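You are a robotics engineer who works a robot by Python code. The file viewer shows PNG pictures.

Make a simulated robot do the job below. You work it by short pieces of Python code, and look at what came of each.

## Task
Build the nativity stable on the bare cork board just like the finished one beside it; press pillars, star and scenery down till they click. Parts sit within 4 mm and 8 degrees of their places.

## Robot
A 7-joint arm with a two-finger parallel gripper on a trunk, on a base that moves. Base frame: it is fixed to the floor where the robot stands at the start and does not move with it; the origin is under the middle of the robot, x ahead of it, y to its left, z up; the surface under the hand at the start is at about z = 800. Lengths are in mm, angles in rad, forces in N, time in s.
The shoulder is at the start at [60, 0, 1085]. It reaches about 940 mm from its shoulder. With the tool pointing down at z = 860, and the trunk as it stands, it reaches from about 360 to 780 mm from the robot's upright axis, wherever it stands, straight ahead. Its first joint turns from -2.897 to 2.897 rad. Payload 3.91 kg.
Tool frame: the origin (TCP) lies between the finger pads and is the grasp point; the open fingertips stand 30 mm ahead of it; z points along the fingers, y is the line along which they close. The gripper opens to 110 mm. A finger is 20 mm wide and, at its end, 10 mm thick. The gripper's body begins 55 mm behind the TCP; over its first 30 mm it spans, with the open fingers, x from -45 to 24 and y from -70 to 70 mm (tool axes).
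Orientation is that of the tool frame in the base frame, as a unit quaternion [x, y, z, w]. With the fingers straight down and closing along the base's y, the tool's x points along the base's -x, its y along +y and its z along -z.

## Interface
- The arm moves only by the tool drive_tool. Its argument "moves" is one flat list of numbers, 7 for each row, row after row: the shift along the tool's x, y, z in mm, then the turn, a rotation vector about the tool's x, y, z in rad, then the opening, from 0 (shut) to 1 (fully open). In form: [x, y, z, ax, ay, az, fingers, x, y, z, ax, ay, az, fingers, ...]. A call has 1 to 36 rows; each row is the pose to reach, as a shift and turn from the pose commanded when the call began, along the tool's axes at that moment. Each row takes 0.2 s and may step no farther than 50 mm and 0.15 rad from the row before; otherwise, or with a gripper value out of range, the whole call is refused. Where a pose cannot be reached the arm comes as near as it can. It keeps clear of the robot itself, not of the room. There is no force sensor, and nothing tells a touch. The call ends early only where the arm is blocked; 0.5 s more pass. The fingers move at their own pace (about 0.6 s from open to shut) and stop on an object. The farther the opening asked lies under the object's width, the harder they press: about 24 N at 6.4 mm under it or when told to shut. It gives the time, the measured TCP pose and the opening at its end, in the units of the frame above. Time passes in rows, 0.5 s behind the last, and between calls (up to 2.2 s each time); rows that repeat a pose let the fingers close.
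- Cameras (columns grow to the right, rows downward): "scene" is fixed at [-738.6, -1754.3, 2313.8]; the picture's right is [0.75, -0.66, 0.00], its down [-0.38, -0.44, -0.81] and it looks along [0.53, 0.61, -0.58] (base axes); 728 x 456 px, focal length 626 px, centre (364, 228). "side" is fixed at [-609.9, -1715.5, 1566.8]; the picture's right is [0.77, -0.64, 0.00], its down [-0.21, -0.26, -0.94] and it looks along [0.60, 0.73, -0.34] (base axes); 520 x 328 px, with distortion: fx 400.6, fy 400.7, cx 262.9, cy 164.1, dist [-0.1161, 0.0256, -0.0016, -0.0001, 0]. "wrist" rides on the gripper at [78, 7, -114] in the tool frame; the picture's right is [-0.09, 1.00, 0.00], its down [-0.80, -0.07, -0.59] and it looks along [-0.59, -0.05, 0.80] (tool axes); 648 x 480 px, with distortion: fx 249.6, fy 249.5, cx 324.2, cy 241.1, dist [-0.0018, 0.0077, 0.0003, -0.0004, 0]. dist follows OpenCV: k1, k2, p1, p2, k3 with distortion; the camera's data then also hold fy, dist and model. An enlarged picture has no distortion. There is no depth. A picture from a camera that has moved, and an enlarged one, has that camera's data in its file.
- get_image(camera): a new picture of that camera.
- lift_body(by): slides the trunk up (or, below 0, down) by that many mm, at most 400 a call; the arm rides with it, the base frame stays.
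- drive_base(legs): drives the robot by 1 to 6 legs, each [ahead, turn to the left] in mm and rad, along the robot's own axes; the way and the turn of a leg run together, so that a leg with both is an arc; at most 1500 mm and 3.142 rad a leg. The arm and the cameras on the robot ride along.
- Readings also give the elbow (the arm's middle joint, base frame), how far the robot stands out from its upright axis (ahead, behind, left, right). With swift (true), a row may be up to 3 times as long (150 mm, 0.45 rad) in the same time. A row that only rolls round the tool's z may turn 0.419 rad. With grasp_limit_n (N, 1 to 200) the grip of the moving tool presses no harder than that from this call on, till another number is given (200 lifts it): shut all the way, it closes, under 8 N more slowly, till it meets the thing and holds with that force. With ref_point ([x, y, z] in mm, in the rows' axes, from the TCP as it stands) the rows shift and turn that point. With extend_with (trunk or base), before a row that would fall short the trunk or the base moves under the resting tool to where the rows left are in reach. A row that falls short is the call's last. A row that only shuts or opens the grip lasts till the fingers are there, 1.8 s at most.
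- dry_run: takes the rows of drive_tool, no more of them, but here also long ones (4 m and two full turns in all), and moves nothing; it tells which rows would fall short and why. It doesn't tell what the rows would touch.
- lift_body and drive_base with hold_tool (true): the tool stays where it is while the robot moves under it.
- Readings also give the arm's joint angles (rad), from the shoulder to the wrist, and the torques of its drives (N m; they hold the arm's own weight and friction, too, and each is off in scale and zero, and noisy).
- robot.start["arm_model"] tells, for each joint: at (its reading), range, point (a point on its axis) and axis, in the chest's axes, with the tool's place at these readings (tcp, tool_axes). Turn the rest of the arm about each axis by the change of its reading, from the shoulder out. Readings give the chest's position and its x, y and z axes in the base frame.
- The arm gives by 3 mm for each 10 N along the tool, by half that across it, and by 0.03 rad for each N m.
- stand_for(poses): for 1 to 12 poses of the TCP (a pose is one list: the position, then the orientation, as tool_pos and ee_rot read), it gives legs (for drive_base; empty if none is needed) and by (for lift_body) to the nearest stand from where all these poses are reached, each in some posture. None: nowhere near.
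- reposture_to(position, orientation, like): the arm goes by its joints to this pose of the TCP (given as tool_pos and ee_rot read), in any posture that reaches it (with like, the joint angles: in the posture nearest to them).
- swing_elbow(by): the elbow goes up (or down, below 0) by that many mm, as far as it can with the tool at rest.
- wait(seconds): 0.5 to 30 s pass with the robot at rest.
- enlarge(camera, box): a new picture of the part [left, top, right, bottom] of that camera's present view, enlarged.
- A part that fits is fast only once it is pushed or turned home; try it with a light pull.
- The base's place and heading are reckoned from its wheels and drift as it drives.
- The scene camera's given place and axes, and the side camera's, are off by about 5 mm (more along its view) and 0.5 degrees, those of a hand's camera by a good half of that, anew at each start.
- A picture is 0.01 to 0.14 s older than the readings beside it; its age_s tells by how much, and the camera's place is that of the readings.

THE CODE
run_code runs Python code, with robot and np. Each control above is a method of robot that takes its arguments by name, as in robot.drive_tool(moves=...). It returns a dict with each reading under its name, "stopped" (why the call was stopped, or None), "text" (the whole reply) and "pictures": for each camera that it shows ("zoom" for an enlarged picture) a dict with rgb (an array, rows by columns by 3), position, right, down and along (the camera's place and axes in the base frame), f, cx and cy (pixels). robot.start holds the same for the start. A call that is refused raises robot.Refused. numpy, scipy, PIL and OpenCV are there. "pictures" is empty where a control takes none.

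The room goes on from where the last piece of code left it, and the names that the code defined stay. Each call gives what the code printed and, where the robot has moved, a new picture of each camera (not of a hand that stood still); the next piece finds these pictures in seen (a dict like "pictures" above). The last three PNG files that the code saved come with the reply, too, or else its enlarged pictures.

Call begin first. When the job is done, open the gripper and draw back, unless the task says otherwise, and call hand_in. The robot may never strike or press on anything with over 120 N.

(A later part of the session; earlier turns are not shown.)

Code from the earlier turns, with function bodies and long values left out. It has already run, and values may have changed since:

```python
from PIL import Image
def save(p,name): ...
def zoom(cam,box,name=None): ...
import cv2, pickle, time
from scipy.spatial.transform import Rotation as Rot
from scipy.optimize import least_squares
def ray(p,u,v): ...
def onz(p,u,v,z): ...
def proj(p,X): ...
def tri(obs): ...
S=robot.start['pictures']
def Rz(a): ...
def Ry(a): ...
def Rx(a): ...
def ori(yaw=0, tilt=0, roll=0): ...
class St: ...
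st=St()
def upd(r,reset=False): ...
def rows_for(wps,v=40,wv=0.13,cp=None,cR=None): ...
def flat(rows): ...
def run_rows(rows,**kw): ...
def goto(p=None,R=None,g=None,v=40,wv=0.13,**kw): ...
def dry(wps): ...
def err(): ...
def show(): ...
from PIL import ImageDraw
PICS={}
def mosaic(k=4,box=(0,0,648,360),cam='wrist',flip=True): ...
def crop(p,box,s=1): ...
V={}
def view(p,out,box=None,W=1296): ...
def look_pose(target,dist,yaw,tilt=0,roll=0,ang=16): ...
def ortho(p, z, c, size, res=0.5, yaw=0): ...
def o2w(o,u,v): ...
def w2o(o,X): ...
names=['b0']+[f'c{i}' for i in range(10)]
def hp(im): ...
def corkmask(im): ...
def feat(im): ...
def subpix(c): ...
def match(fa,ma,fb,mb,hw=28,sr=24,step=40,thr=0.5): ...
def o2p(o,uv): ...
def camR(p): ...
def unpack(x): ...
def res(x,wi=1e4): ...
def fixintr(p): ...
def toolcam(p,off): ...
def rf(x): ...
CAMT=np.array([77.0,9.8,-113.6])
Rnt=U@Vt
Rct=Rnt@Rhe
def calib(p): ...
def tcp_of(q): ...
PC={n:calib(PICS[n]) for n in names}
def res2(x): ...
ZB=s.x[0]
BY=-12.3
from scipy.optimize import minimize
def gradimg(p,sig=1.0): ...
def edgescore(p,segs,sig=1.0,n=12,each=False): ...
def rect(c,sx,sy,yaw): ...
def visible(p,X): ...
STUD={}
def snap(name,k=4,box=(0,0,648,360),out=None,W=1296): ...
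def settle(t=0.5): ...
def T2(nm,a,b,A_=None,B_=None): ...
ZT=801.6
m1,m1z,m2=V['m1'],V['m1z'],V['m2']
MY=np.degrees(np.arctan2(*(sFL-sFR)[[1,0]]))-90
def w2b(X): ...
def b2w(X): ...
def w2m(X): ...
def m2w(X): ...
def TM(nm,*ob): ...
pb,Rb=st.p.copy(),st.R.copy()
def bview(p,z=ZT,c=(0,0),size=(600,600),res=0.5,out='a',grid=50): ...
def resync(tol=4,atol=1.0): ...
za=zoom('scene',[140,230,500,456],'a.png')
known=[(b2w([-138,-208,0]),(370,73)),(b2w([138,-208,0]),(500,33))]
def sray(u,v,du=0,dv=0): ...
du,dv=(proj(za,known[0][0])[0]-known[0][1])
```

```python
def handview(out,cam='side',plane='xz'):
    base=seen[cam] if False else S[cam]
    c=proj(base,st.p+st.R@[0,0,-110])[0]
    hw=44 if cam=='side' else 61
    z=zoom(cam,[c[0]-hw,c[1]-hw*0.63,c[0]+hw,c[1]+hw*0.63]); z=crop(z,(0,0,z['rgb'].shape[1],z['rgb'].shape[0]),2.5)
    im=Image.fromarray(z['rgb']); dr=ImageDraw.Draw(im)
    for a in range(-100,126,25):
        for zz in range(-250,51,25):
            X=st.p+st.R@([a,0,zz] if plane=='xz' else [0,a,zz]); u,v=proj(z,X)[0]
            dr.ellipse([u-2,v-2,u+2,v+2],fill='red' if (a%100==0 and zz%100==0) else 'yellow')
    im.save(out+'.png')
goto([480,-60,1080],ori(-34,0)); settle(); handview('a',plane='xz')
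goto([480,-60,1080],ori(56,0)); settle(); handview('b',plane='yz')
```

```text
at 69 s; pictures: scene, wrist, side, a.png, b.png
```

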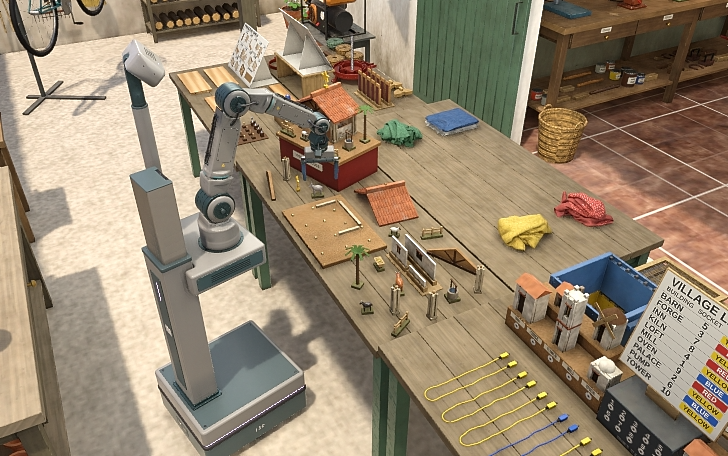

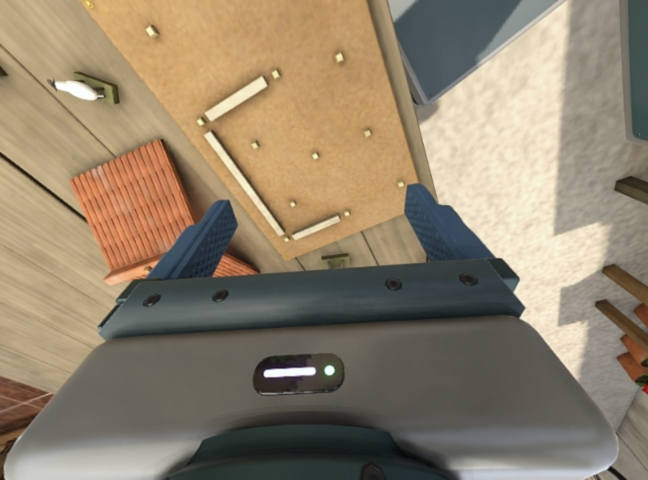

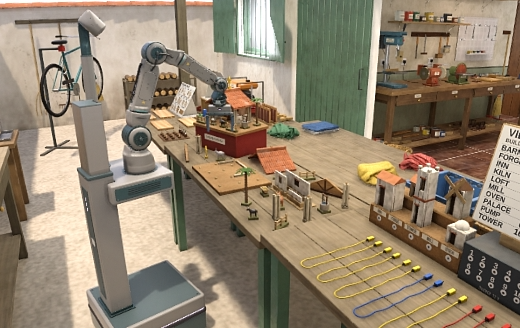

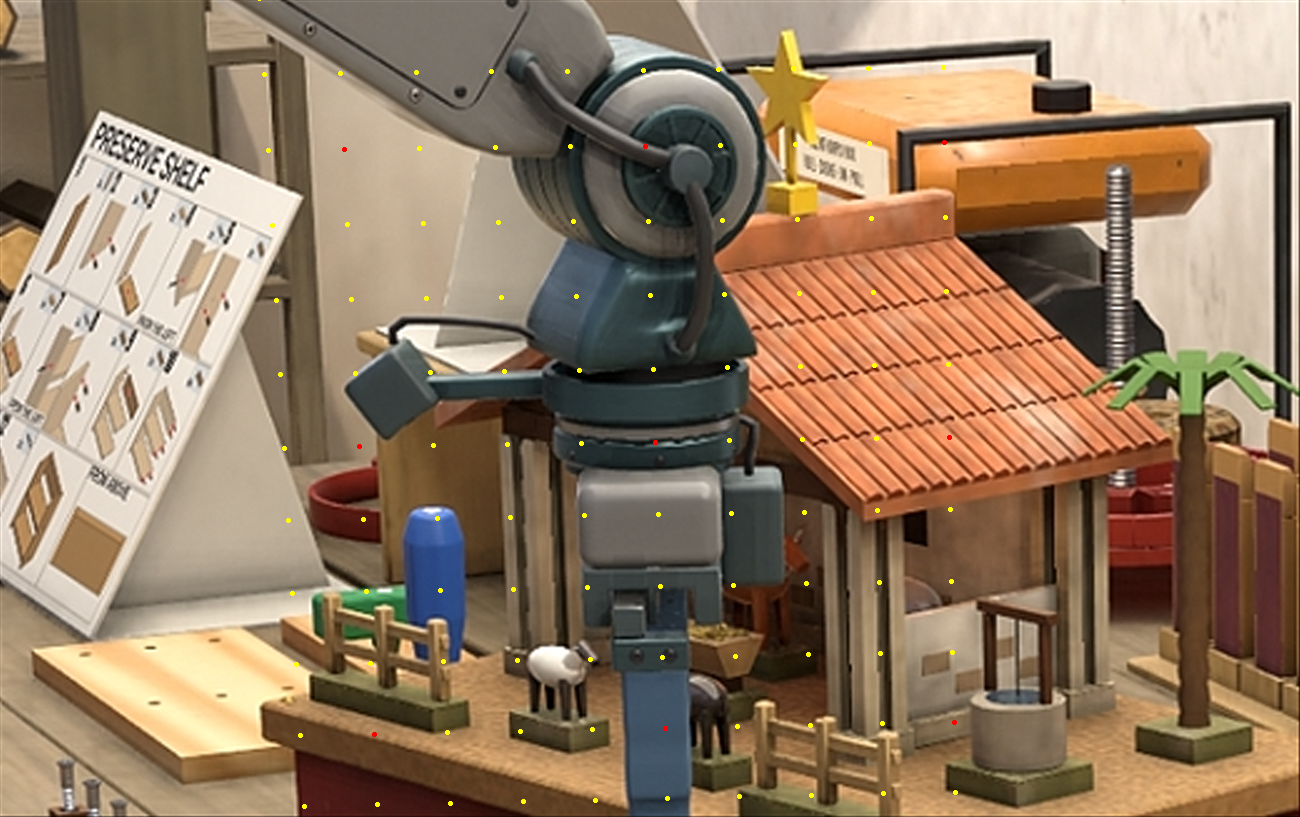

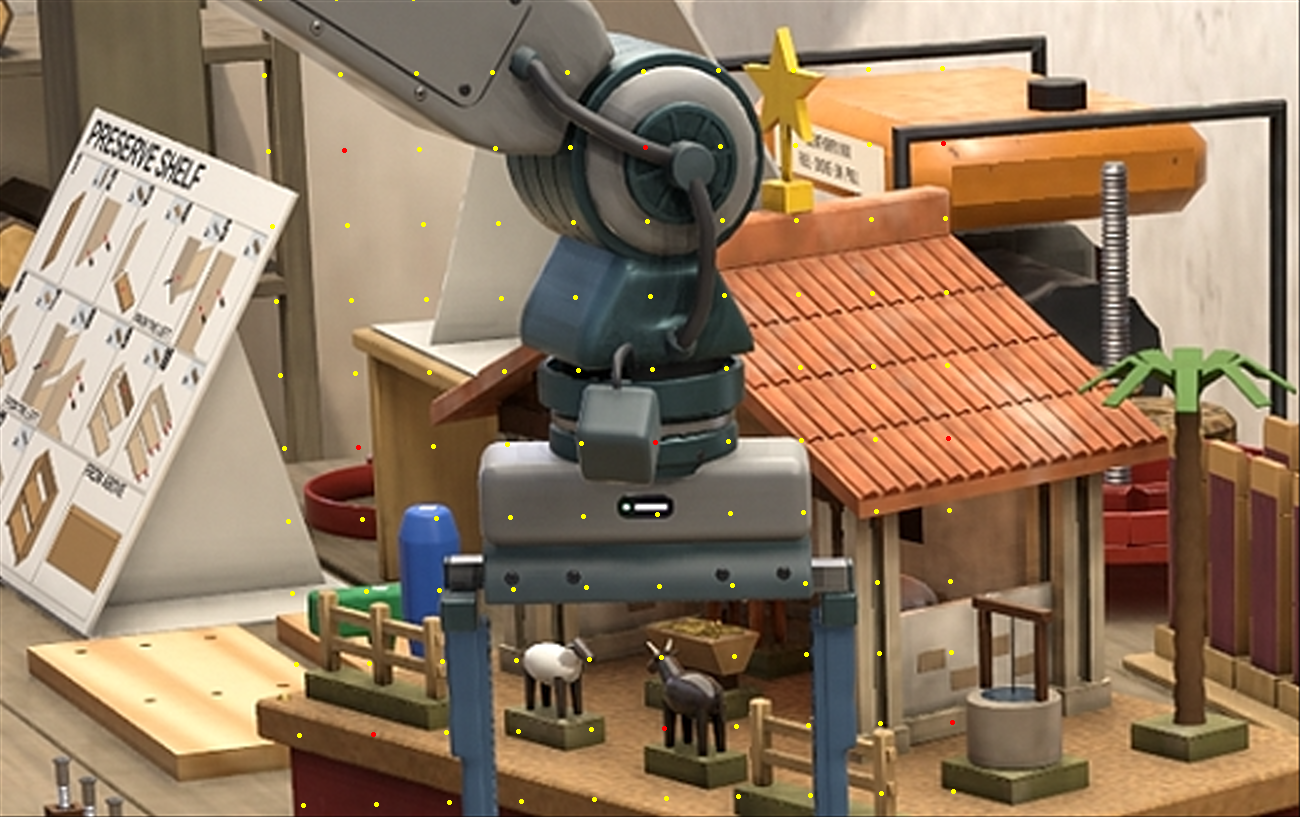

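```python
def toB(p):
    # picture with its camera given in the board frame
    if p.get('frame')=='B': return p
    q=dict(p); q['position']=w2b(p['position'])
    for k in ('right','down','along'): q[k]=Rz(BY).T@p[k]
    q['frame']='B'; return q
def toT(p):
    q=dict(p); q['position']=CAMT.copy(); q['right'],q['down'],q['along']=Rct.T; q['frame']='T'; return q
def box_edges(size,z0=0,c=(0,0)):
    L,W_,H=size; E=[]
    v=lambda a,b,k:np.array([c[0]+a*L/2,c[1]+b*W_/2,z0+k*H])
    for a in(1,-1):
        for k in(0,1): E.append((v(a,1,k),v(a,-1,k),[a,0,0],[0,0,2*k-1])); E.append((v(1,a,k),v(-1,a,k),[0,a,0],[0,0,2*k-1]))
        for b in(1,-1): E.append((v(a,b,0),v(a,b,1),[a,0,0],[0,b,0]))
    return np.array(E,float)
def vis(E,p,t,R):
    cl=R.T@(p['position']-t); d_=cl-(E[:,0]+E[:,1])/2; d_/=np.linalg.norm(d_,axis=1)[:,None]
    return ((d_*E[:,2]).sum(1)>0.03)|((d_*E[:,3]).sum(1)>0.03)
def place_edges(E,t,R): return E[:,:2]@R.T+t
def draw(p,segs,color=(255,0,0),im=None):
    im=p['rgb'].copy() if im is None else im
    for a,b in segs:
        u=proj(p,[a,b])
        if np.abs(u).max()<1e4: cv2.line(im,tuple((u[0]*16).astype(int)),tuple((u[1]*16).astype(int)),color,1,cv2.LINE_AA,4)
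    return im
def around(p,pts,W=430,m=0.25):
    u=proj(p,np.array(pts).reshape(-1,3)); c=(u.min(0)+u.max(0))/2; h=(u.max(0)-u.min(0)).max()*(0.5+m)
    q=crop(p,(c[0]-h,c[1]-h,c[0]+h,c[1]+h),W/(2*h)); 
    im=np.zeros((W,W,3),np.uint8); hh,ww=min(W,q['rgb'].shape[0]),min(W,q['rgb'].shape[1]); im[:hh,:ww]=q['rgb'][:hh,:ww]; q['rgb']=im
    return q
def overlay(ps,E,t,R,out='a',W=430,m=0.25,alledges=False):
    ims=[]
    for p in ps:
        sg=place_edges(E,t,R); q=around(p,sg,W,m)
        im=draw(q,sg if alledges else sg[vis(E,p,t,R)]); ims.append(cv2.addWeighted(im,0.65,q['rgb'],0.35,0))
    im=np.hstack(ims)
    if out: Image.fromarray(im).save(out+'.png')
    return im
def fit(ps,model,x0,steps,sigs=(2.5,1.2),prior=None,ntry=1):
    # model(x)->(E,t,R); steps 0 = fixed
    x0=np.array(x0,float); steps=np.array(steps,float); fr=np.nonzero(steps)[0]; x=x0.copy()
    E,t,R=model(x); qs=[]
    for p in ps:
        u=proj(p,place_edges(E,t,R).reshape(-1,3)); lo=u.min(0)-60; hi=u.max(0)+60
        qs.append(crop(p,(lo[0],lo[1],hi[0],hi[1]),1))
    rng=np.random.default_rng(0)
    for si,sig in enumerate(sigs):
        E,t,R=model(x); vs=[vis(E,q,t,R) for q in qs]
        def cost(y):
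            xx=x.copy(); xx[fr]=y; E,t,R=model(xx); sg=place_edges(E,t,R); c=0
            wt=np.sqrt(np.minimum(np.linalg.norm(E[:,0]-E[:,1],axis=1),60)/30)
            for q,v in zip(qs,vs): c-=(edgescore(q,sg[v],sig,16,True)*wt[v]).sum()
            if prior: c+=prior(xx)
            return c
        best=None
        for k in range(ntry if si==0 else 1):
            y0=x[fr]+(rng.normal(size=len(fr))*steps[fr] if k else 0)
            r=minimize(cost,y0,method='Nelder-Mead',options=dict(initial_simplex=y0+np.vstack([np.zeros(len(fr)),np.diag(steps[fr]*(1 if si==0 else 0.3))]),xatol=0.02,fatol=1e-3,maxfev=1500))
            if best is None or r.fun<best.fun: best=r
        x[fr]=best.x
    return x,-best.fun
def boxmodel(x): return box_edges(x[4:7]),np.array(x[:3]),Rz(x[3])
ZTB=ZT-ZB
PB={n:toB(PC[n]) for n in PC}
for n in ('L0','L1','R0','R1','R2','m1','m2'): PB[n]=toB(PICS[n])
a_=w2b([589.8,163.8,ZT]); b_=w2b([604.6,188.5,ZT]); c_=w2b(onz(V['L1'],1074,767,ZT)); print(a_,b_,c_)
cen=(b_+c_)/2; yaw=np.degrees(np.arctan2(*(a_-c_)[[1,0]]))
ps=[PB[n] for n in('L0','L1','c9','c4')]
x,s_=fit(ps,boxmodel,[cen[0],cen[1],ZTB,yaw,np.linalg.norm(a_-c_),28,10],[1,1,0.5,2,1,1,1],ntry=4); print(x,s_)
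overlay(ps,*boxmodel(x),m=0.5,W=380); PART={'donkey':x}
```

```text
[ 22.827 258.927 -15.97 ] [ 32.026 286.213 -15.97 ] [ 78.314 241.729 -15.97 ]
[ 53.749 264.263 -17.94  162.493  55.782  27.727  11.748] 32.77934973890075
at 69 s; pictures: a.png
```

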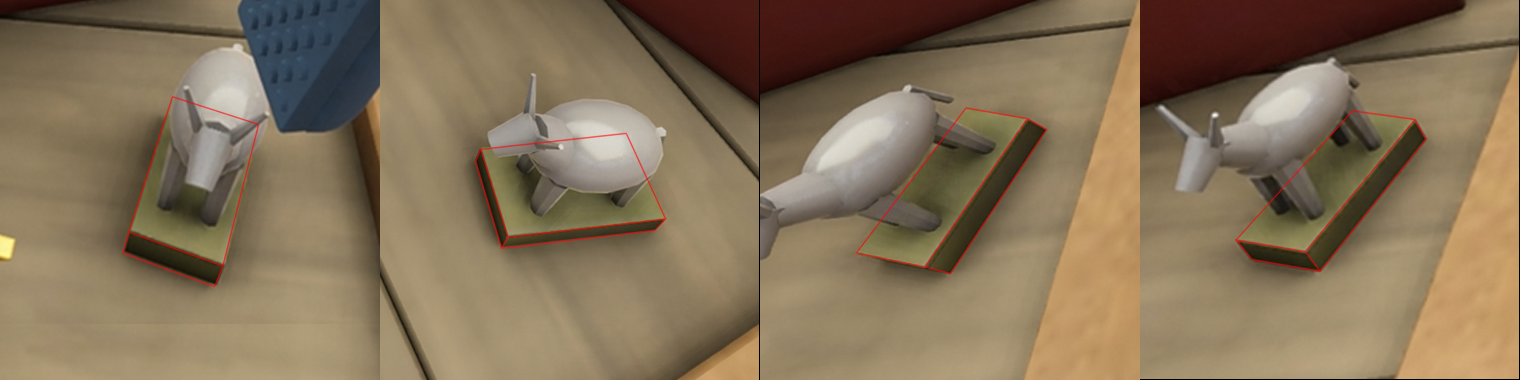

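```python
ZTB=-17.8
def orthoB(p,res=0.5,size=(340,480)): return ortho(toB(p),0,(0,0),size,res,0)
acc=0;cnt=0
for n in names:
    o=orthoB(PB[n]); f_,m_=feat(o['rgb']); acc=acc+f_*m_; cnt=cnt+m_
REFM=cnt>=1
vv,uu=np.mgrid[:REFM.shape[0],:REFM.shape[1]]; Xb=o['O'][0]-vv*0.5; Yb=o['O'][1]-uu*0.5
REFM&=(np.abs(Xb)<134)&(np.abs(Yb)<204)
for k in STUD:
    c=w2b(STUD[k]); REFM&=np.hypot(Xb-c[0],Yb-c[1])>11
REFM&=~((np.abs(Xb-105)<12)&(Yb>-60)&(Yb<160)); 
for yy in(-60,160): REFM&=~((np.abs(Yb-yy)<12)&(Xb>-15)&(Xb<105))
REF=(acc/np.maximum(cnt,1)*REFM).astype(np.float32)
STB={k:np.r_[w2b(STUD[k])[:2],0] for k in STUD}
def localize(p,sr=10,verbose=True,ps=1.0,pa=0.003,hw=20,step=20):
    q=toB(p); R_=camR(q); C_=q['position'].copy()
    for it in range(2):
        o=orthoB(q); f_,m_=feat(o['rgb'])
        if it==0 and sr>20:
            m=match(REF,REFM,f_,m_,hw=28,sr=sr,step=30,thr=0.6)
        else: m=match(REF,REFM,f_,m_,hw=hw,sr=sr if it==0 else 5,step=step,thr=0.7)
        if len(m)<6:
            print('localize: few matches',len(m)); q['loc']=0; return q
        X=np.array([o2w(o,u,v) for u,v in m[:,:2]]); uv=o2p(o,m[:,2:4])
        def rs(x):
            Rm=Rot.from_rotvec(x[3:]).as_matrix()@R_; c=(X-C_-x[:3])@Rm
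            e=(c[:,:2]/c[:,2:]-(uv-[q['cx'],q['cy']])/q['f'])*c[:,2:]
            return np.r_[e.ravel()/0.15,x[:3]/ps,x[3:]/pa]
        s=least_squares(rs,np.zeros(6),loss='soft_l1',x_scale=[1,1,1,.003,.003,.003])
        q=dict(q); q['position']=C_+s.x[:3]; q['right'],q['down'],q['along']=(Rot.from_rotvec(s.x[3:]).as_matrix()@R_).T
    q['loc']=len(m); q['locd']=s.x
    if verbose: print('loc n',len(m),'res mm %.2f'%(np.median(np.abs(s.fun[:-6]))*0.15),'d',s.x[:3].round(2),np.degrees(s.x[3:]).round(2))
    return q
for n in ('L0','R0','R1','R2'): PB[n]=localize(PICS[n])
ps=[PB[n] for n in('R0','R1','R2')]
init=dict(manger=(50,-298,83,50,30),ox=(52,-448,73,62,28),well=(203,-572,83,42,42),sheep=(208,-148,-42,42,23),fence1=(-40,-615,27,92,22),goat=(-100,-495,163,42,23),fence2=(332,-225,-17,92,22))
ims=[]
for k,(a,b,yw,L,W_) in init.items():
    pp=dict(well=ps[1:],sheep=ps[:2],fence1=ps[:2],goat=ps[:2]).get(k,ps)
    x,s_=fit(pp,boxmodel,[a,b,ZTB,yw,L,W_,12],[1.5,1.5,0,2,1,1,0],ntry=5,sigs=(3,1.2)); PART[k]=x; print(k,x.round(1),round(s_,1))
    im=overlay(pp[:2],*boxmodel(x),out=None,W=200,m=0.35); ims.append(im)
ims.append(np.zeros_like(ims[0]))
Image.fromarray(np.vstack([np.hstack(ims[:4]),np.hstack(ims[4:])])).save('a.png')
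```

```text
loc n 97 res mm 0.04 d [ 0.19  1.04 -0.52] [-0.07  0.05 -0.05]
loc n 133 res mm 0.05 d [ 0.15  0.   -0.6 ] [0.07 0.11 0.09]
loc n 97 res mm 0.04 d [ 0.11 -0.08 -1.08] [ 0.06 -0.    0.01]
loc n 121 res mm 0.04 d [-0.97  0.64 -0.43] [-0.03  0.03  0.03]
manger [  52.  -299.   -17.8   82.1   48.2   28.2   12. ] 24.1
ox [  52.9 -447.8  -17.8   73.3   59.5   29.    12. ] 25.7
well [ 202.4 -572.4  -17.8   82.5   45.2   38.    12. ] 12.7
sheep [ 205.4 -151.4  -17.8  -45.8   45.2   21.3   12. ] 15.0
fence1 [ -40.7 -616.6  -17.8   27.8   85.1   22.7   12. ] 15.7
goat [-101.5 -493.4  -17.8  160.2   41.1   24.    12. ] 9.8
fence2 [ 335.7 -227.8  -17.8  -15.1   89.9   20.7   12. ] 26.3
at 69 s; pictures: a.png
```

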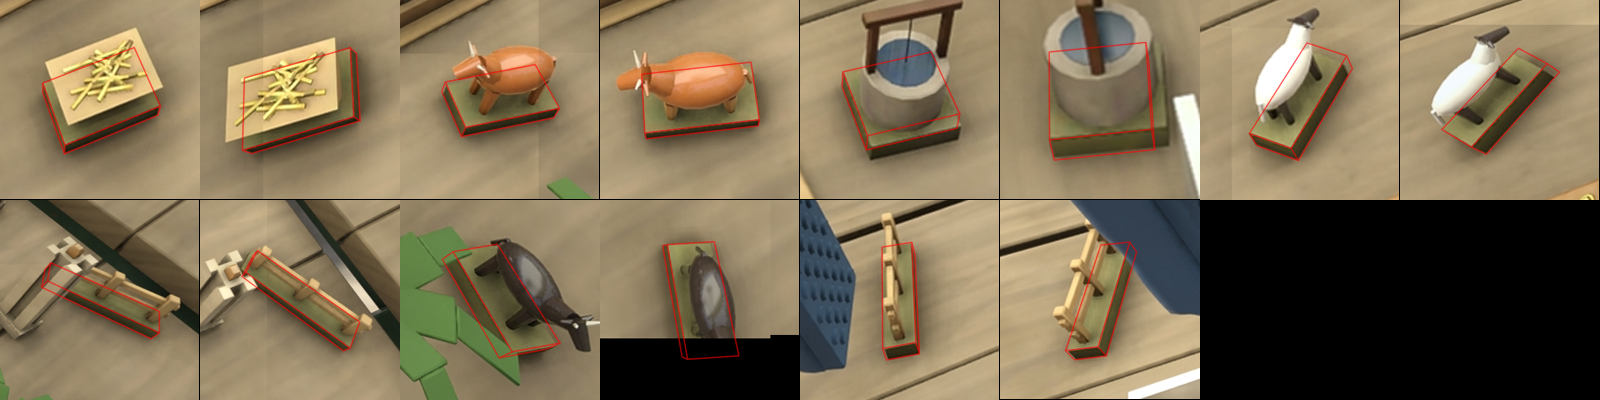

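```python
def toM(p):
    q=dict(p); q['position']=w2m(p['position'])
    for k in ('right','down','along'): q[k]=Rz(MY).T@p[k]
    q['frame']='M'; return q
PM={n:toM(calib(PICS[n])) for n in('m0','m0w','m1','m1z','m2')}
init=dict(manger=(48,28,['m0','m1z','m2']),well=(42,42,['m0','m1z','m2']),sheep=(42,22,['m0','m1z','m2']),goat=(42,22,['m0','m1z','m2']),fenceR=(90,22,['m0w','m1z','m1']),fenceL=(90,22,['m0w','m2']),palm=(34,34,['m0','m1','m2']),pFR=(28,28,['m1z','m1','m2']),ox=(60,28,['m0']),donkey=(56,28,['m0']))
ims=[]
for k,(L,W_,nn) in init.items():
    pp=[PM[n] for n in nn]
    x,s_=fit(pp,boxmodel,[STB[k][0],STB[k][1],0.5,90,L,W_,12],[1,1,0.5*(len(nn)>1),1,1*(len(nn)>1),1*(len(nn)>1),0.5*(len(nn)>1)],ntry=4,sigs=(4,1.5)); print(k,x.round(1),'stud',STB[k][:2].round(1),round(s_,1))
    ims.append(overlay((pp*2)[:2],*boxmodel(x),out=None,W=190,m=0.2))
ims+=[np.zeros_like(ims[0])]*2
Image.fromarray(np.vstack([np.hstack(ims[i:i+4]) for i in(0,4,8)])).save('a.png')
TM('palm leaf',(m1,851,163),(m2,926,381))
for uv in((926,381),(980,425),(1072,445),(1148,428),(1158,378)):
    oo,dd=ray(toM(m2),*uv); print([ (round(z),np.linalg.norm((oo+dd*(z-oo[2])/dd[2])[:2]-[88,-155]).round(1)) for z in(135,145,155)])
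oo,dd=ray(toM(m2),1043,358); t=((np.array([88,-155])-oo[:2])@dd[:2])/(dd[:2]@dd[:2]); print('crown',oo+dd*t)
```

```text
manger [-13.   49.6   1.1  89.9  48.1  28.1  11.1] stud [-12.   50.1] 23.1
well [ -11.  -149.9    0.8   90.    43.9   43.8   11.6] stud [  -9.9 -149.8] 29.4
sheep [-92.9  54.4   1.2  89.8  41.8  22.   11.7] stud [-91.9  55.1] 26.8
goat [-92.8 -40.2   1.   90.   41.8  22.1  11.7] stud [-91.9 -39.9] 25.8
fenceR [-112.8 -145.     0.7   90.1   89.7   19.8   11.7] stud [-111.9 -144.9] 29.7
fenceL [-112.8  149.1    1.3   89.8   89.8   20.3   11.7] stud [-112.  150.] 20.2
palm [  86.9 -154.8    0.7   89.8   35.9   35.9   11.8] stud [  87.8 -154.7] 30.1
pFR [-15.5 -57.6   0.3  90.   32.   28.2  11.6] stud [-15.  -59.9] 19.1
ox [ 58.5 102.8   0.5  85.4  60.   28.   12. ] stud [ 57.9 103. ] 5.3
donkey [56.9 -1.5  0.5 89.3 56.  28.  12. ] stud [57.9 -1.9] 6.3
palm leaf [  54.  -123.4  155.7] [[-1.2, 0.3], [1.4, -0.2]]
[(135, np.float64(52.3)), (145, np.float64(46.7)), (155, np.float64(46.8))]
[(135, np.float64(24.6)), (145, np.float64(33.0)), (155, np.float64(45.4))]
[(135, np.float64(17.8)), (145, np.float64(30.5)), (155, np.float64(45.0))]
[(135, np.float64(42.3)), (145, np.float64(40.4)), (155, np.float64(44.9))]
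[(135, np.float64(70.0)), (145, np.float64(56.6)), (155, np.float64(46.4))]
crown [  87.971 -154.947  165.289]
at 69 s; pictures: a.png
```

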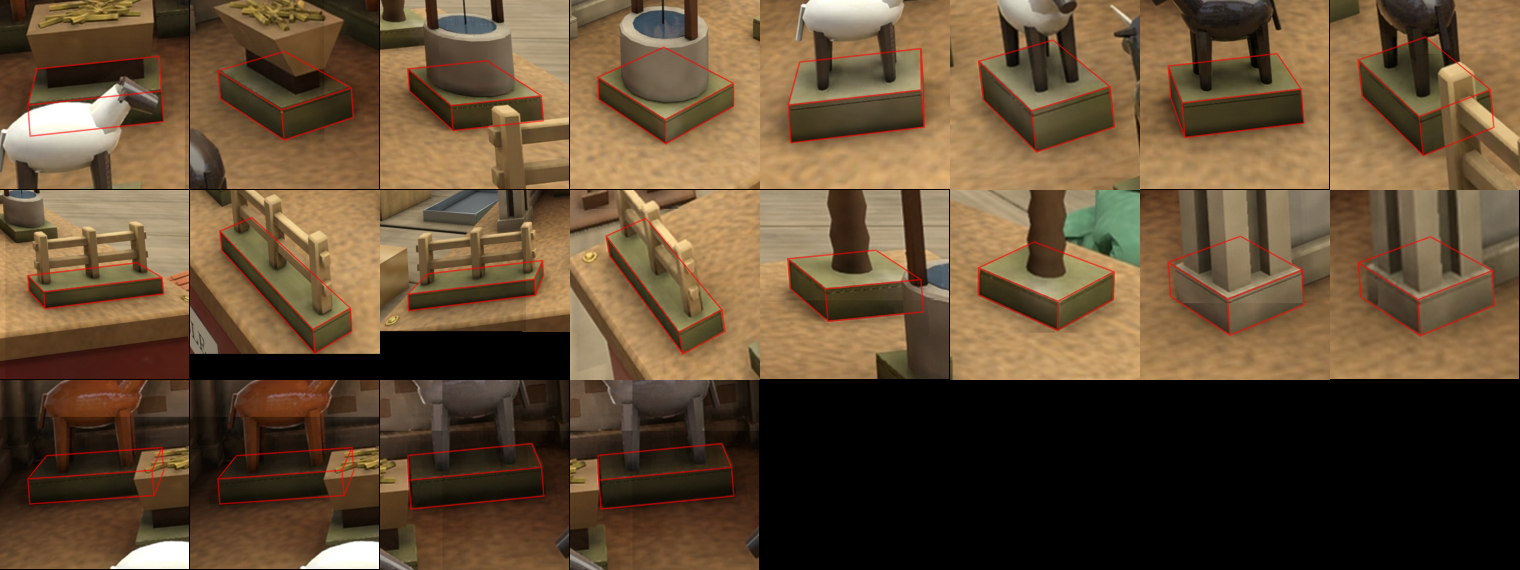

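```python
DIM=dict(donkey=(56,28,12),ox=(60,28,12),manger=(48,28,12),well=(44,44,12),sheep=(42,22,12),goat=(42,22,12),fence1=(90,20,12),fence2=(90,20,12),palm=(36,36,12))
AM=robot.start['arm_model']
def fk(q):
    Rm=np.eye(3); t=np.zeros(3); pts=[];axs=[]
    for i in range(7):
        a=np.array(AM['axis'][i]); a=a/np.linalg.norm(a); p0=np.array(AM['point'][i])
        pts.append(Rm@p0+t); axs.append(Rm@a)
        Ri=Rot.from_rotvec(a*(q[i]-AM['at'][i])).as_matrix(); t=Rm@(p0-Ri@p0)+t; Rm=Rm@Ri
    return Rm@np.array(AM['tcp'])+t,np.array(pts),np.array(axs)
def force(tau0):
    tcp,pts,axs=fk(st.q); J=np.cross(axs,(tcp-pts)/1000); Fc=np.linalg.lstsq(J,-(st.tau-tau0),rcond=None)[0]
    return Rz(BY).T@np.array(st.r['chest axes']).T@Fc
def oriB(yaw,tilt=0,roll=0): return Rz(BY)@ori(yaw,tilt,roll)
def goB(p,yaw=None,tilt=0,g=None,R=None,**kw):
    Rw=Rz(BY)@R if R is not None else (None if yaw is None else oriB(yaw,tilt))
    return goto(b2w(p),Rw,g,**kw)
def relB(d,rv=None,g=None,**kw):
    Rw=st.cR if rv is None else Rot.from_rotvec(Rz(BY)@np.radians(rv)).as_matrix()@st.cR
    return goto(st.cp+Rz(BY)@np.array(d,float),Rw,g,**kw)
def yawB(R=None):
    R=Rz(BY).T@st.cR if R is None else R; return np.degrees(np.arctan2(R[1,1],R[0,1]))-90
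def wrap(a): return (a+180)%360-180
def turnB(p,yaw,y0,**kw):
    # go to p while turning from yaw y0 to yaw the given way round
    n=int(np.ceil(abs(yaw-y0)/80)) or 1; p0=w2b(st.cp); wps=[(b2w(p0+(np.array(p,float)-p0)*i/n),oriB(y0+(yaw-y0)*i/n),st.g) for i in range(1,n+1)]
    return run_rows(rows_for(wps,kw.pop('v',35),kw.pop('wv',0.12)),**kw)
def rawuv(Xb):
    c=Rnt.T@(st.R.T@(b2w(Xb)-st.p)-CAMT); return np.array([324.2-249.6*c[0]/c[2],241.1-249.6*c[1]/c[2]])
def tile(uv,k):
    tw,th=648/k,480/k; x0=np.clip(uv[0]-tw/2,0,648-tw); y0=np.clip(uv[1]-th/2,0,480-th)
    return mosaic(k,(x0,y0,x0+tw-1e-3,y0+th-1e-3))
def look(Xb,k=4,loc=True,luv=(324,120),lk=2):
    q=toB(calib(tile(rawuv(Xb),k)))
    if loc:
        l=localize(calib(tile(luv,lk))); st.lastl=l
        for kk_ in('position','right','down','along'): q[kk_]=l[kk_]
    st.last=q; return q
def lookmany(Xs,k=4,**kw):
    q=look(Xs[0],k,**kw); out=[q]
    for X in Xs[1:]:
        q2=toB(calib(tile(rawuv(X),k)))
        for kk_ in('position','right','down','along'): q2[kk_]=q[kk_]
        out.append(q2)
    return out
def refit(name,ps,z=None,steps=(1,1,0,1.5),ntry=4,out='a',W=500,sigs=(4,1.5)):
    x=PART[name].copy(); x[4:7]=DIM[name]; x[2]=ZTB if z is None else z
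    x,s_=fit(ps,boxmodel,x,list(steps)+[0,0,0],ntry=ntry,sigs=sigs)
    print(name,x[:4].round(2),'score %.1f'%s_); 
    if out: overlay(ps,*boxmodel(x),out=out,W=W,m=0.5)
    return x
def op(mm): return float(np.clip(mm/110,0,1))
def statB(): print('TCP_b',w2b(st.p).round(1),'cmd',w2b(st.cp).round(1),'rot err',err()[1].round(2),'open',st.open,'q',st.q.round(2))
x=PART['donkey']; gy=x[3]-180
goB([20,200,200],gy,g=op(60)); goB([x[0],x[1],ZTB+33+75],gy); settle(); statB()
q=look([x[0],x[1],ZTB+10],loc=False); PART['donkey']=refit('donkey',[q]); print(tcp_of(q)[0],yawB(tcp_of(q)[1]))
```

```text
TCP_b [ 53.9 265.7  91. ] cmd [ 53.7 264.3  90.2] rot err [0.06 0.22 0.04] open 60.2 q [-0.43  0.82 -0.22  1.5   0.22  0.85  0.64]
donkey [ 53.96 264.37 -17.8  162.1 ] score 6.7
[ 55.294 265.071  90.676] -17.497597692247894
at 73 s; pictures: scene, wrist, side, a.png
```

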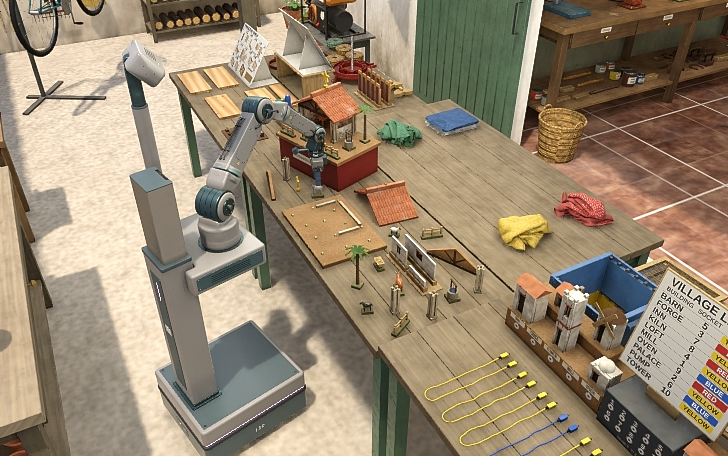

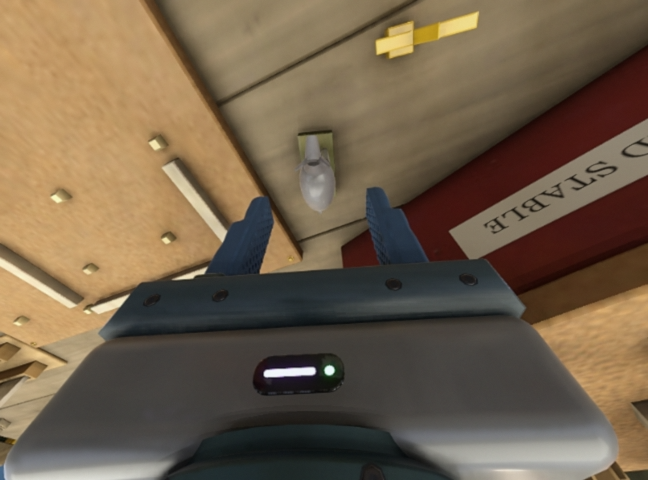

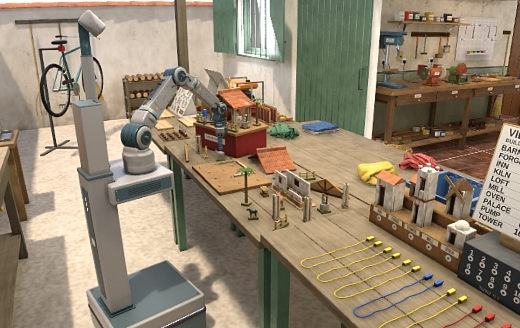

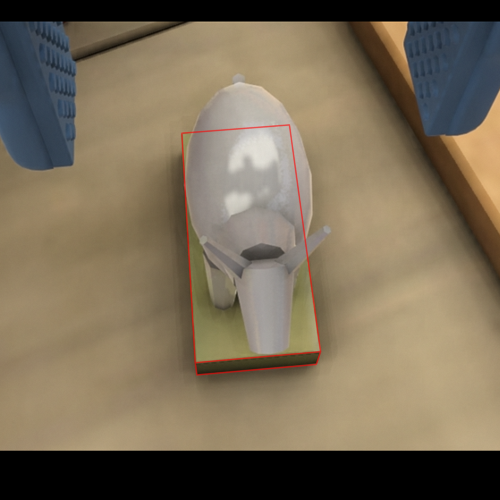

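```python
def align_to(q,target,yaw=None,dz_only=False):
    tp,tR=tcp_of(q); d=np.array(target,float)-tp
    dy=0 if yaw is None else wrap(yaw-yawB(tR))
    return d,dy
x=PART['donkey']
d,dy=align_to(q,[x[0],x[1],ZTB+33],x[3]-180); print(d,dy)
relB([d[0],d[1],d[2]+25],[0,0,dy],v=20); relB([0,0,-25],v=8); settle(); statB()
q=look([x[0],x[1],ZTB+10],luv=(162,120)); x1=refit('donkey',[q],out='a'); print(tcp_of(q)[0],yawB(tcp_of(q)[1]))
```

```text
[ -1.329  -0.704 -75.476] -0.3982225617831432
TCP_b [ 51.8 265.9  15.4] cmd [ 52.4 263.6  14.7] rot err [0.06 0.22 0.08] open 60.2 q [-0.41  0.95 -0.2   1.5   0.25  0.72  0.64]
loc n 30 res mm 0.03 d [-0.34 -0.41 -0.3 ] [0.01 0.01 0.02]
donkey [ 53.78 264.59 -17.8  162.14] score 6.1
[ 52.668 265.659  15.737] -17.950800276343486
at 76 s; pictures: scene, wrist, side, a.png
```

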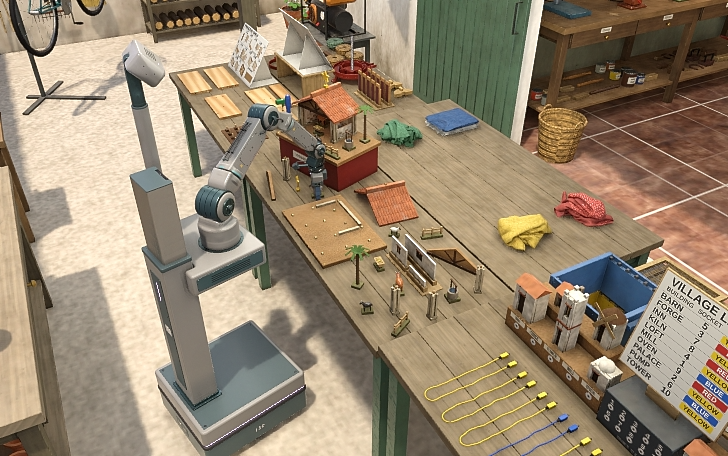

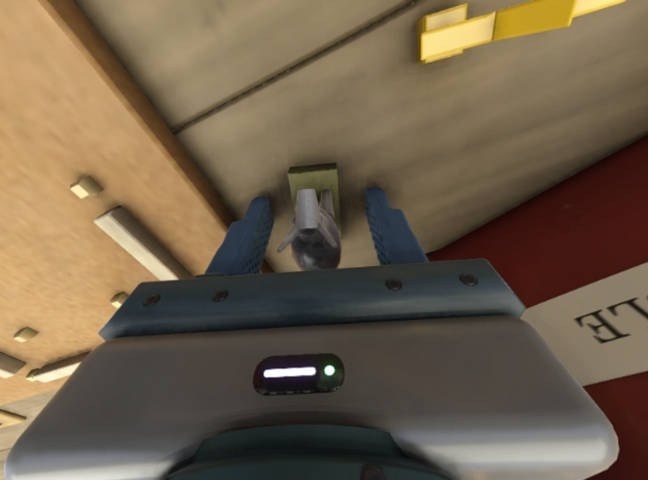

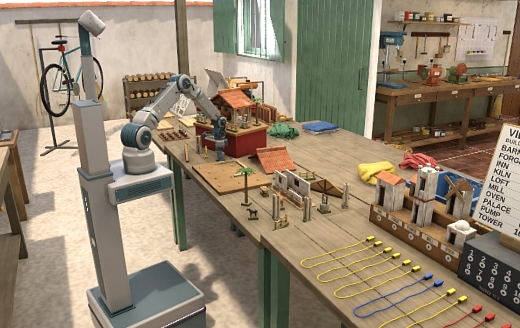

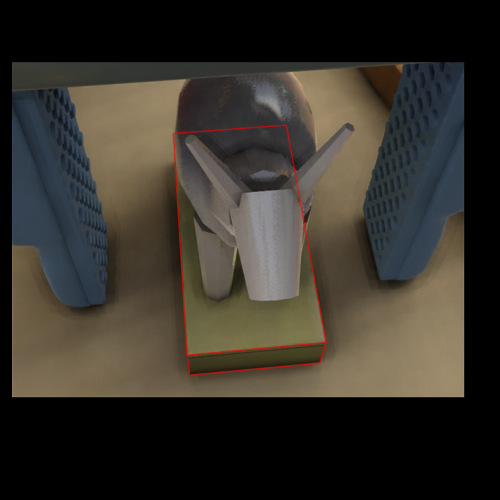

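```python
def hold_rows(n,g=None,**kw):
    g=st.g if g is None else g
    return run_rows([(st.cp.copy(),st.cR.copy(),g)]*n,**kw)
def grip(width,lim=200,final=0):
    g0=st.g*110; seq=list(np.linspace(g0,width+4,3)[1:])+[width+2,width,width-2,width-4,width-7]
    run_rows([(st.cp.copy(),st.cR.copy(),op(a)) for a in seq]+[(st.cp.copy(),st.cR.copy(),op(final))]*2,grasp_limit_n=lim); print('grip: opening',st.open)
def release(width,to=None):
    to=width+20 if to is None else to
    seq=[width-4,width,width+3,width+6,width+10,to,to]
    run_rows([(st.cp.copy(),st.cR.copy(),op(min(a,to))) for a in seq]); print('released: opening',st.open)
class Held: pass
H=Held()
def set_held(name,q,x):
    tp,tR=tcp_of(q); H.name=name; H.t=tR.T@(np.array(x[:3])-tp); H.R=tR.T@Rz(x[3]); print('in tool',H.t.round(2))
def held_pose(q):
    tp,tR=tcp_of(q); return tp+tR@H.t,tR@H.R
def fit_held(qs,E,steps=(0.7,0.7,0,0,0,1.0),ntry=3,out='a',sigs=(4,1.5),W=500,upd_=True,m=0.5):
    # refine part pose (shift x,y,z and turn about x,y,z, board axes) in pictures qs (same pose)
    t0,R0_=held_pose(qs[0])
    model=lambda x:(E,t0+x[:3],Rot.from_rotvec(np.radians(x[3:6])).as_matrix()@R0_)
    x,s_=fit(qs,model,np.zeros(6),steps,ntry=ntry,sigs=sigs); _,t,R=model(x)
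    if out: overlay(qs,E,t,R,out=out,W=W,m=m)
    if upd_:
        tp,tR=tcp_of(qs[0]); H.t=tR.T@(t-tp); H.R=tR.T@R
    print('held shift',x.round(2),'pose',t.round(2),'rpy',Rot.from_matrix(R).as_euler('xyz',degrees=True).round(2),'score %.1f'%s_)
    return t,R
d,dy=align_to(q,[x1[0],x1[1],ZTB+33],x1[3]-180); relB(d,[0,0,dy])
grip(28); settle()
q=look([x[0],x[1],ZTB+10],luv=(162,120)); x2=refit('donkey',[q],out=None); print(tcp_of(q)[0]); set_held('donkey',q,x2)
relB([0,0,15],v=5); relB([0,0,95],v=25); settle()
q=look(w2b(st.p)-[0,0,25],loc=False); fit_held([q],box_edges(DIM['donkey'])); statB()
```

```text
grip: opening 27.8
loc n 30 res mm 0.03 d [ 0.52 -0.19 -0.24] [ 0.01  0.09 -0.05]
donkey [ 53.66 264.07 -17.8  161.73] score 6.3
[ 54.229 264.085  14.86 ]
in tool [ 0.35 -0.13 32.66]
held shift [0.06 0.07 0.   0.   0.   0.25] pose [ 54.78 263.94  92.93] rpy [ -0.09   0.19 162.06] score 6.8
TCP_b [ 55.  264.2 125.9] cmd [ 53.5 262.5 124.2] rot err [-0.    0.   -0.02] open 27.8 q [-0.43  0.77 -0.23  1.49  0.2   0.91  0.66]
at 82 s; pictures: scene, wrist, side, a.png
```

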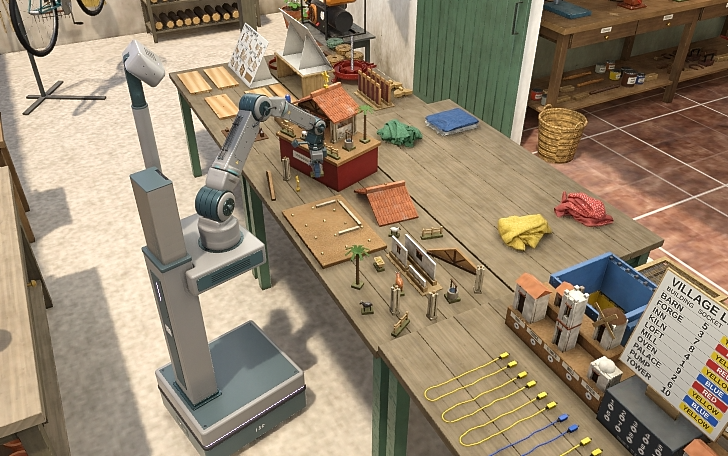

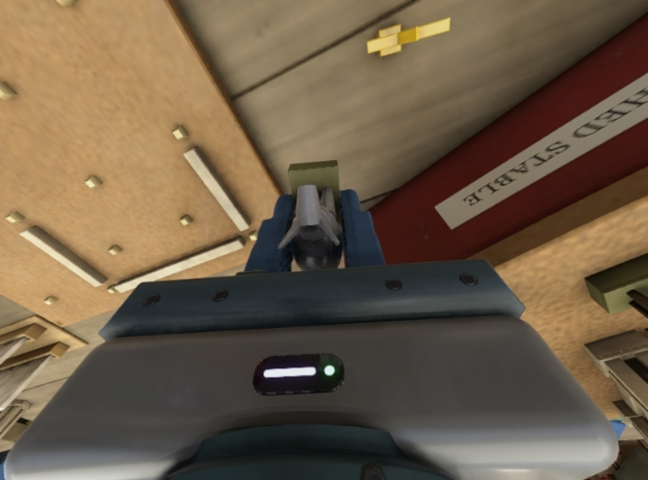

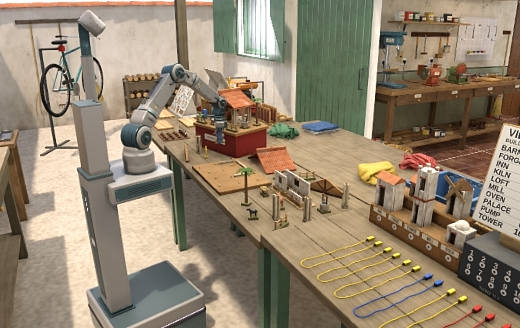

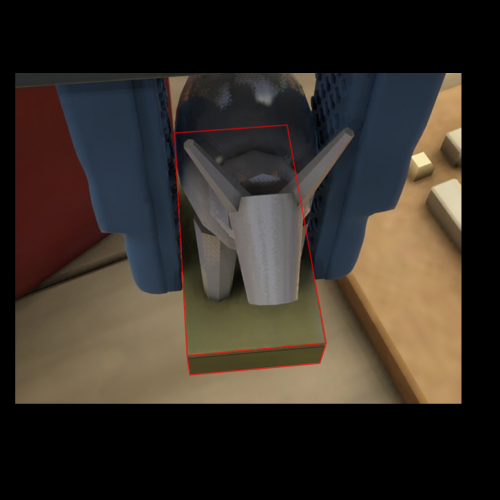

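```python
def tool_for(t,R):
    tR=R@H.R.T; return np.array(t,float)-tR@H.t,tR
def servo(t,R,E,n=2,tol=0.25,out='a',luv=(324,120),lk=2,fitsteps=(0.5,0.5,0,0,0,0.5),at=None,k=4):
    for i in range(n+1):
        settle(); 
        tp=w2b(st.p); q=look(tp+(Rz(BY).T@st.R)@H.t+[0,0,10] if at is None else at,k=k,luv=luv,lk=lk)
        tt,RR=fit_held([q],E,fitsteps,ntry=1,out=out) if fitsteps else held_pose(q)
        e=np.array(t)-tt; er=np.degrees(Rot.from_matrix(R@RR.T).as_rotvec()); print('  error',e.round(2),er.round(2))
        if (np.abs(e[:2]).max()<tol and abs(e[2])<1 and np.abs(er).max()<0.35) or i==n: break
        tp,tR=tcp_of(q); tp2,tR2=tool_for(t,R); relB(tp2-tp,np.degrees(Rot.from_matrix(tR2@tR.T).as_rotvec()),v=10)
    return tt,RR
tgt=STB['donkey']; Rt_=Rz(90)
tp,tR=tool_for(tgt+[0,0,60],Rt_); goB(tp,R=tR,v=30,wv=0.1)
tp,tR=tool_for(tgt+[0,0,14],Rt_); goB(tp,R=tR,v=12)
tt,RR=servo(tgt+[0,0,14],Rt_,box_edges(DIM['donkey'])); statB()
```

```text
loc n 73 res mm 0.04 d [-0.43  0.02  0.62] [0.03 0.06 0.15]
held shift [0.31 0.05 0.   0.   0.   0.64] pose [59.95 -0.59 13.55] rpy [-0.02  0.05 90.72] score 4.6
  error [-2.06 -1.28  0.45] [ 0.05  0.02 -0.72]
loc n 72 res mm 0.04 d [-0.47  0.22  0.32] [ 0.04  0.02 -0.03]
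held shift [-0.41  0.05  0.    0.    0.   -0.93] pose [56.95 -1.18 13.91] rpy [ 0.    0.06 89.28] score 4.7
  error [ 0.95 -0.69  0.09] [ 0.06 -0.    0.72]
loc n 72 res mm 0.03 d [-0.61  0.12 -0.19] [ 0.01  0.01 -0.06]
held shift [0.4  0.01 0.   0.   0.   0.88] pose [58.32 -1.59 13.69] rpy [-0.    0.05 90.66] score 4.5
  error [-0.42 -0.28  0.31] [ 0.05  0.   -0.66]
TCP_b [58.1 -2.6 46. ] cmd [56.9 -4.4 47.2] rot err [-0.1   0.09  0.11] open 27.8 q [-0.15  0.82 -0.47  1.78  0.56  0.68  1.15]
at 89 s; pictures: scene, wrist, side, a.png
```

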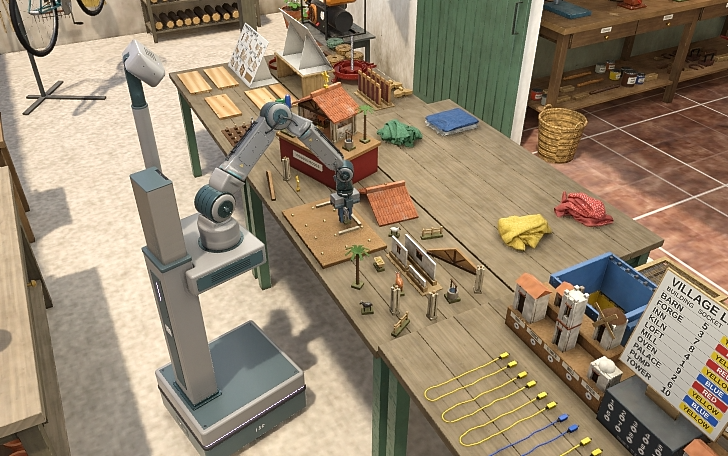

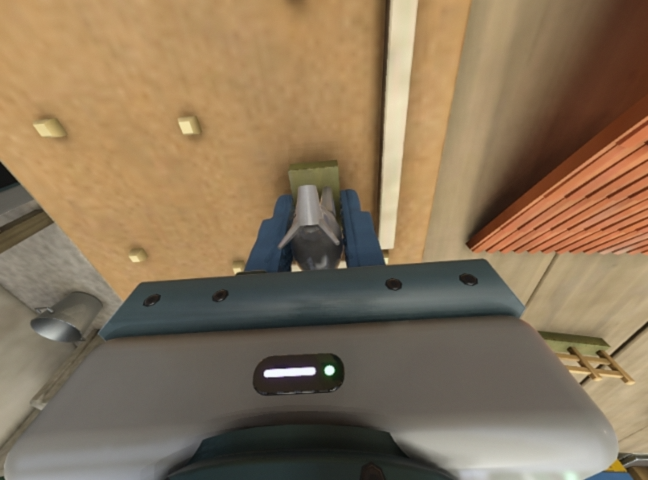

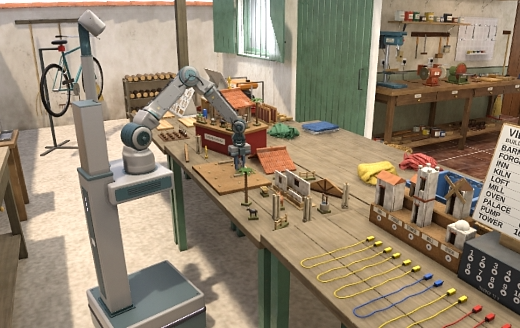

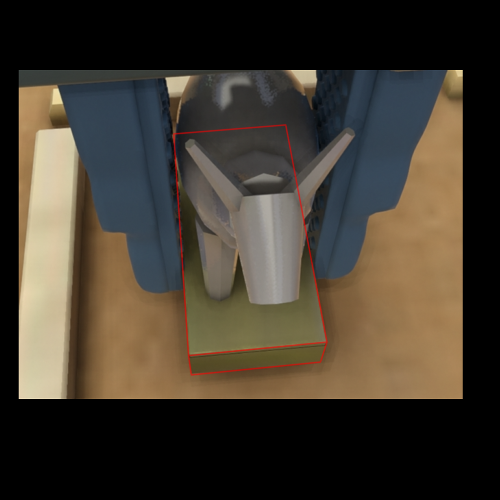

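```python
relB([-0.2,-0.3,-4],[0,0,-0.3],v=3); settle(); tau0=st.tau.copy(); zc=9.7
def step(dz,vis_=True,E=None,luv=(324,120)):
    global zc
    relB([0,0,dz],v=1.5); zc+=dz; settle()
    s=f'cmd z {zc:.1f} read-cmd {Rz(BY).T@(st.p-st.cp)} F {force(tau0).round(1)} open {st.open}'
    if vis_:
        l=localize(calib(tile(luv,2)),verbose=False); st.lastl=l; t,R=held_pose(l); s+=f' | part {t.round(2)} rpy {Rot.from_matrix(R).as_euler("xyz",degrees=True).round(2)}'
    print(s)
for dz in(-3,-3,-2,-1,-1,-1,-1): step(dz)
```

```text
cmd z 6.7 read-cmd [ 1.199  1.368 -0.571] F [-0.1  0.3  0.3] open 27.8 | part [57.53 -3.33  6.89] rpy [-0.    0.18 90.69]
cmd z 3.7 read-cmd [1.81  2.32  0.129] F [2.1 2.7 0.1] open 27.8 | part [57.8  -2.37  4.22] rpy [-0.14 -0.03 90.22]
cmd z 1.7 read-cmd [1.866 2.537 1.829] F [1.7 1.8 1.8] open 27.8 | part [57.87 -2.22  3.95] rpy [-0.15  0.03 90.21]
cmd z 0.7 read-cmd [ 0.     2.642 -0.171] F [ 0.8  0.7 -0.9] open 27.8 | part [57.97 -2.08  1.22] rpy [-0.01  0.02 90.19]
cmd z -0.3 read-cmd [0.077 2.761 0.529] F [ 0.4  0.1 -0.2] open 27.8 | part [58.05 -2.01  0.94] rpy [ 0.01  0.05 90.2 ]
cmd z -1.3 read-cmd [1.381 3.352 0.429] F [2.1 0.6 0.1] open 27.8 | part [58.24 -1.81  0.26] rpy [-0.02  0.09 90.21]
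cmd z -2.3 read-cmd [1.381 3.352 1.429] F [3.3 1.9 1.4] open 27.8 | part [58.24 -1.81  0.26] rpy [-0.04  0.09 90.21]
at 97 s; pictures: scene, wrist, side, 221_zoom.png, 224_zoom.png, 227_zoom.png
```

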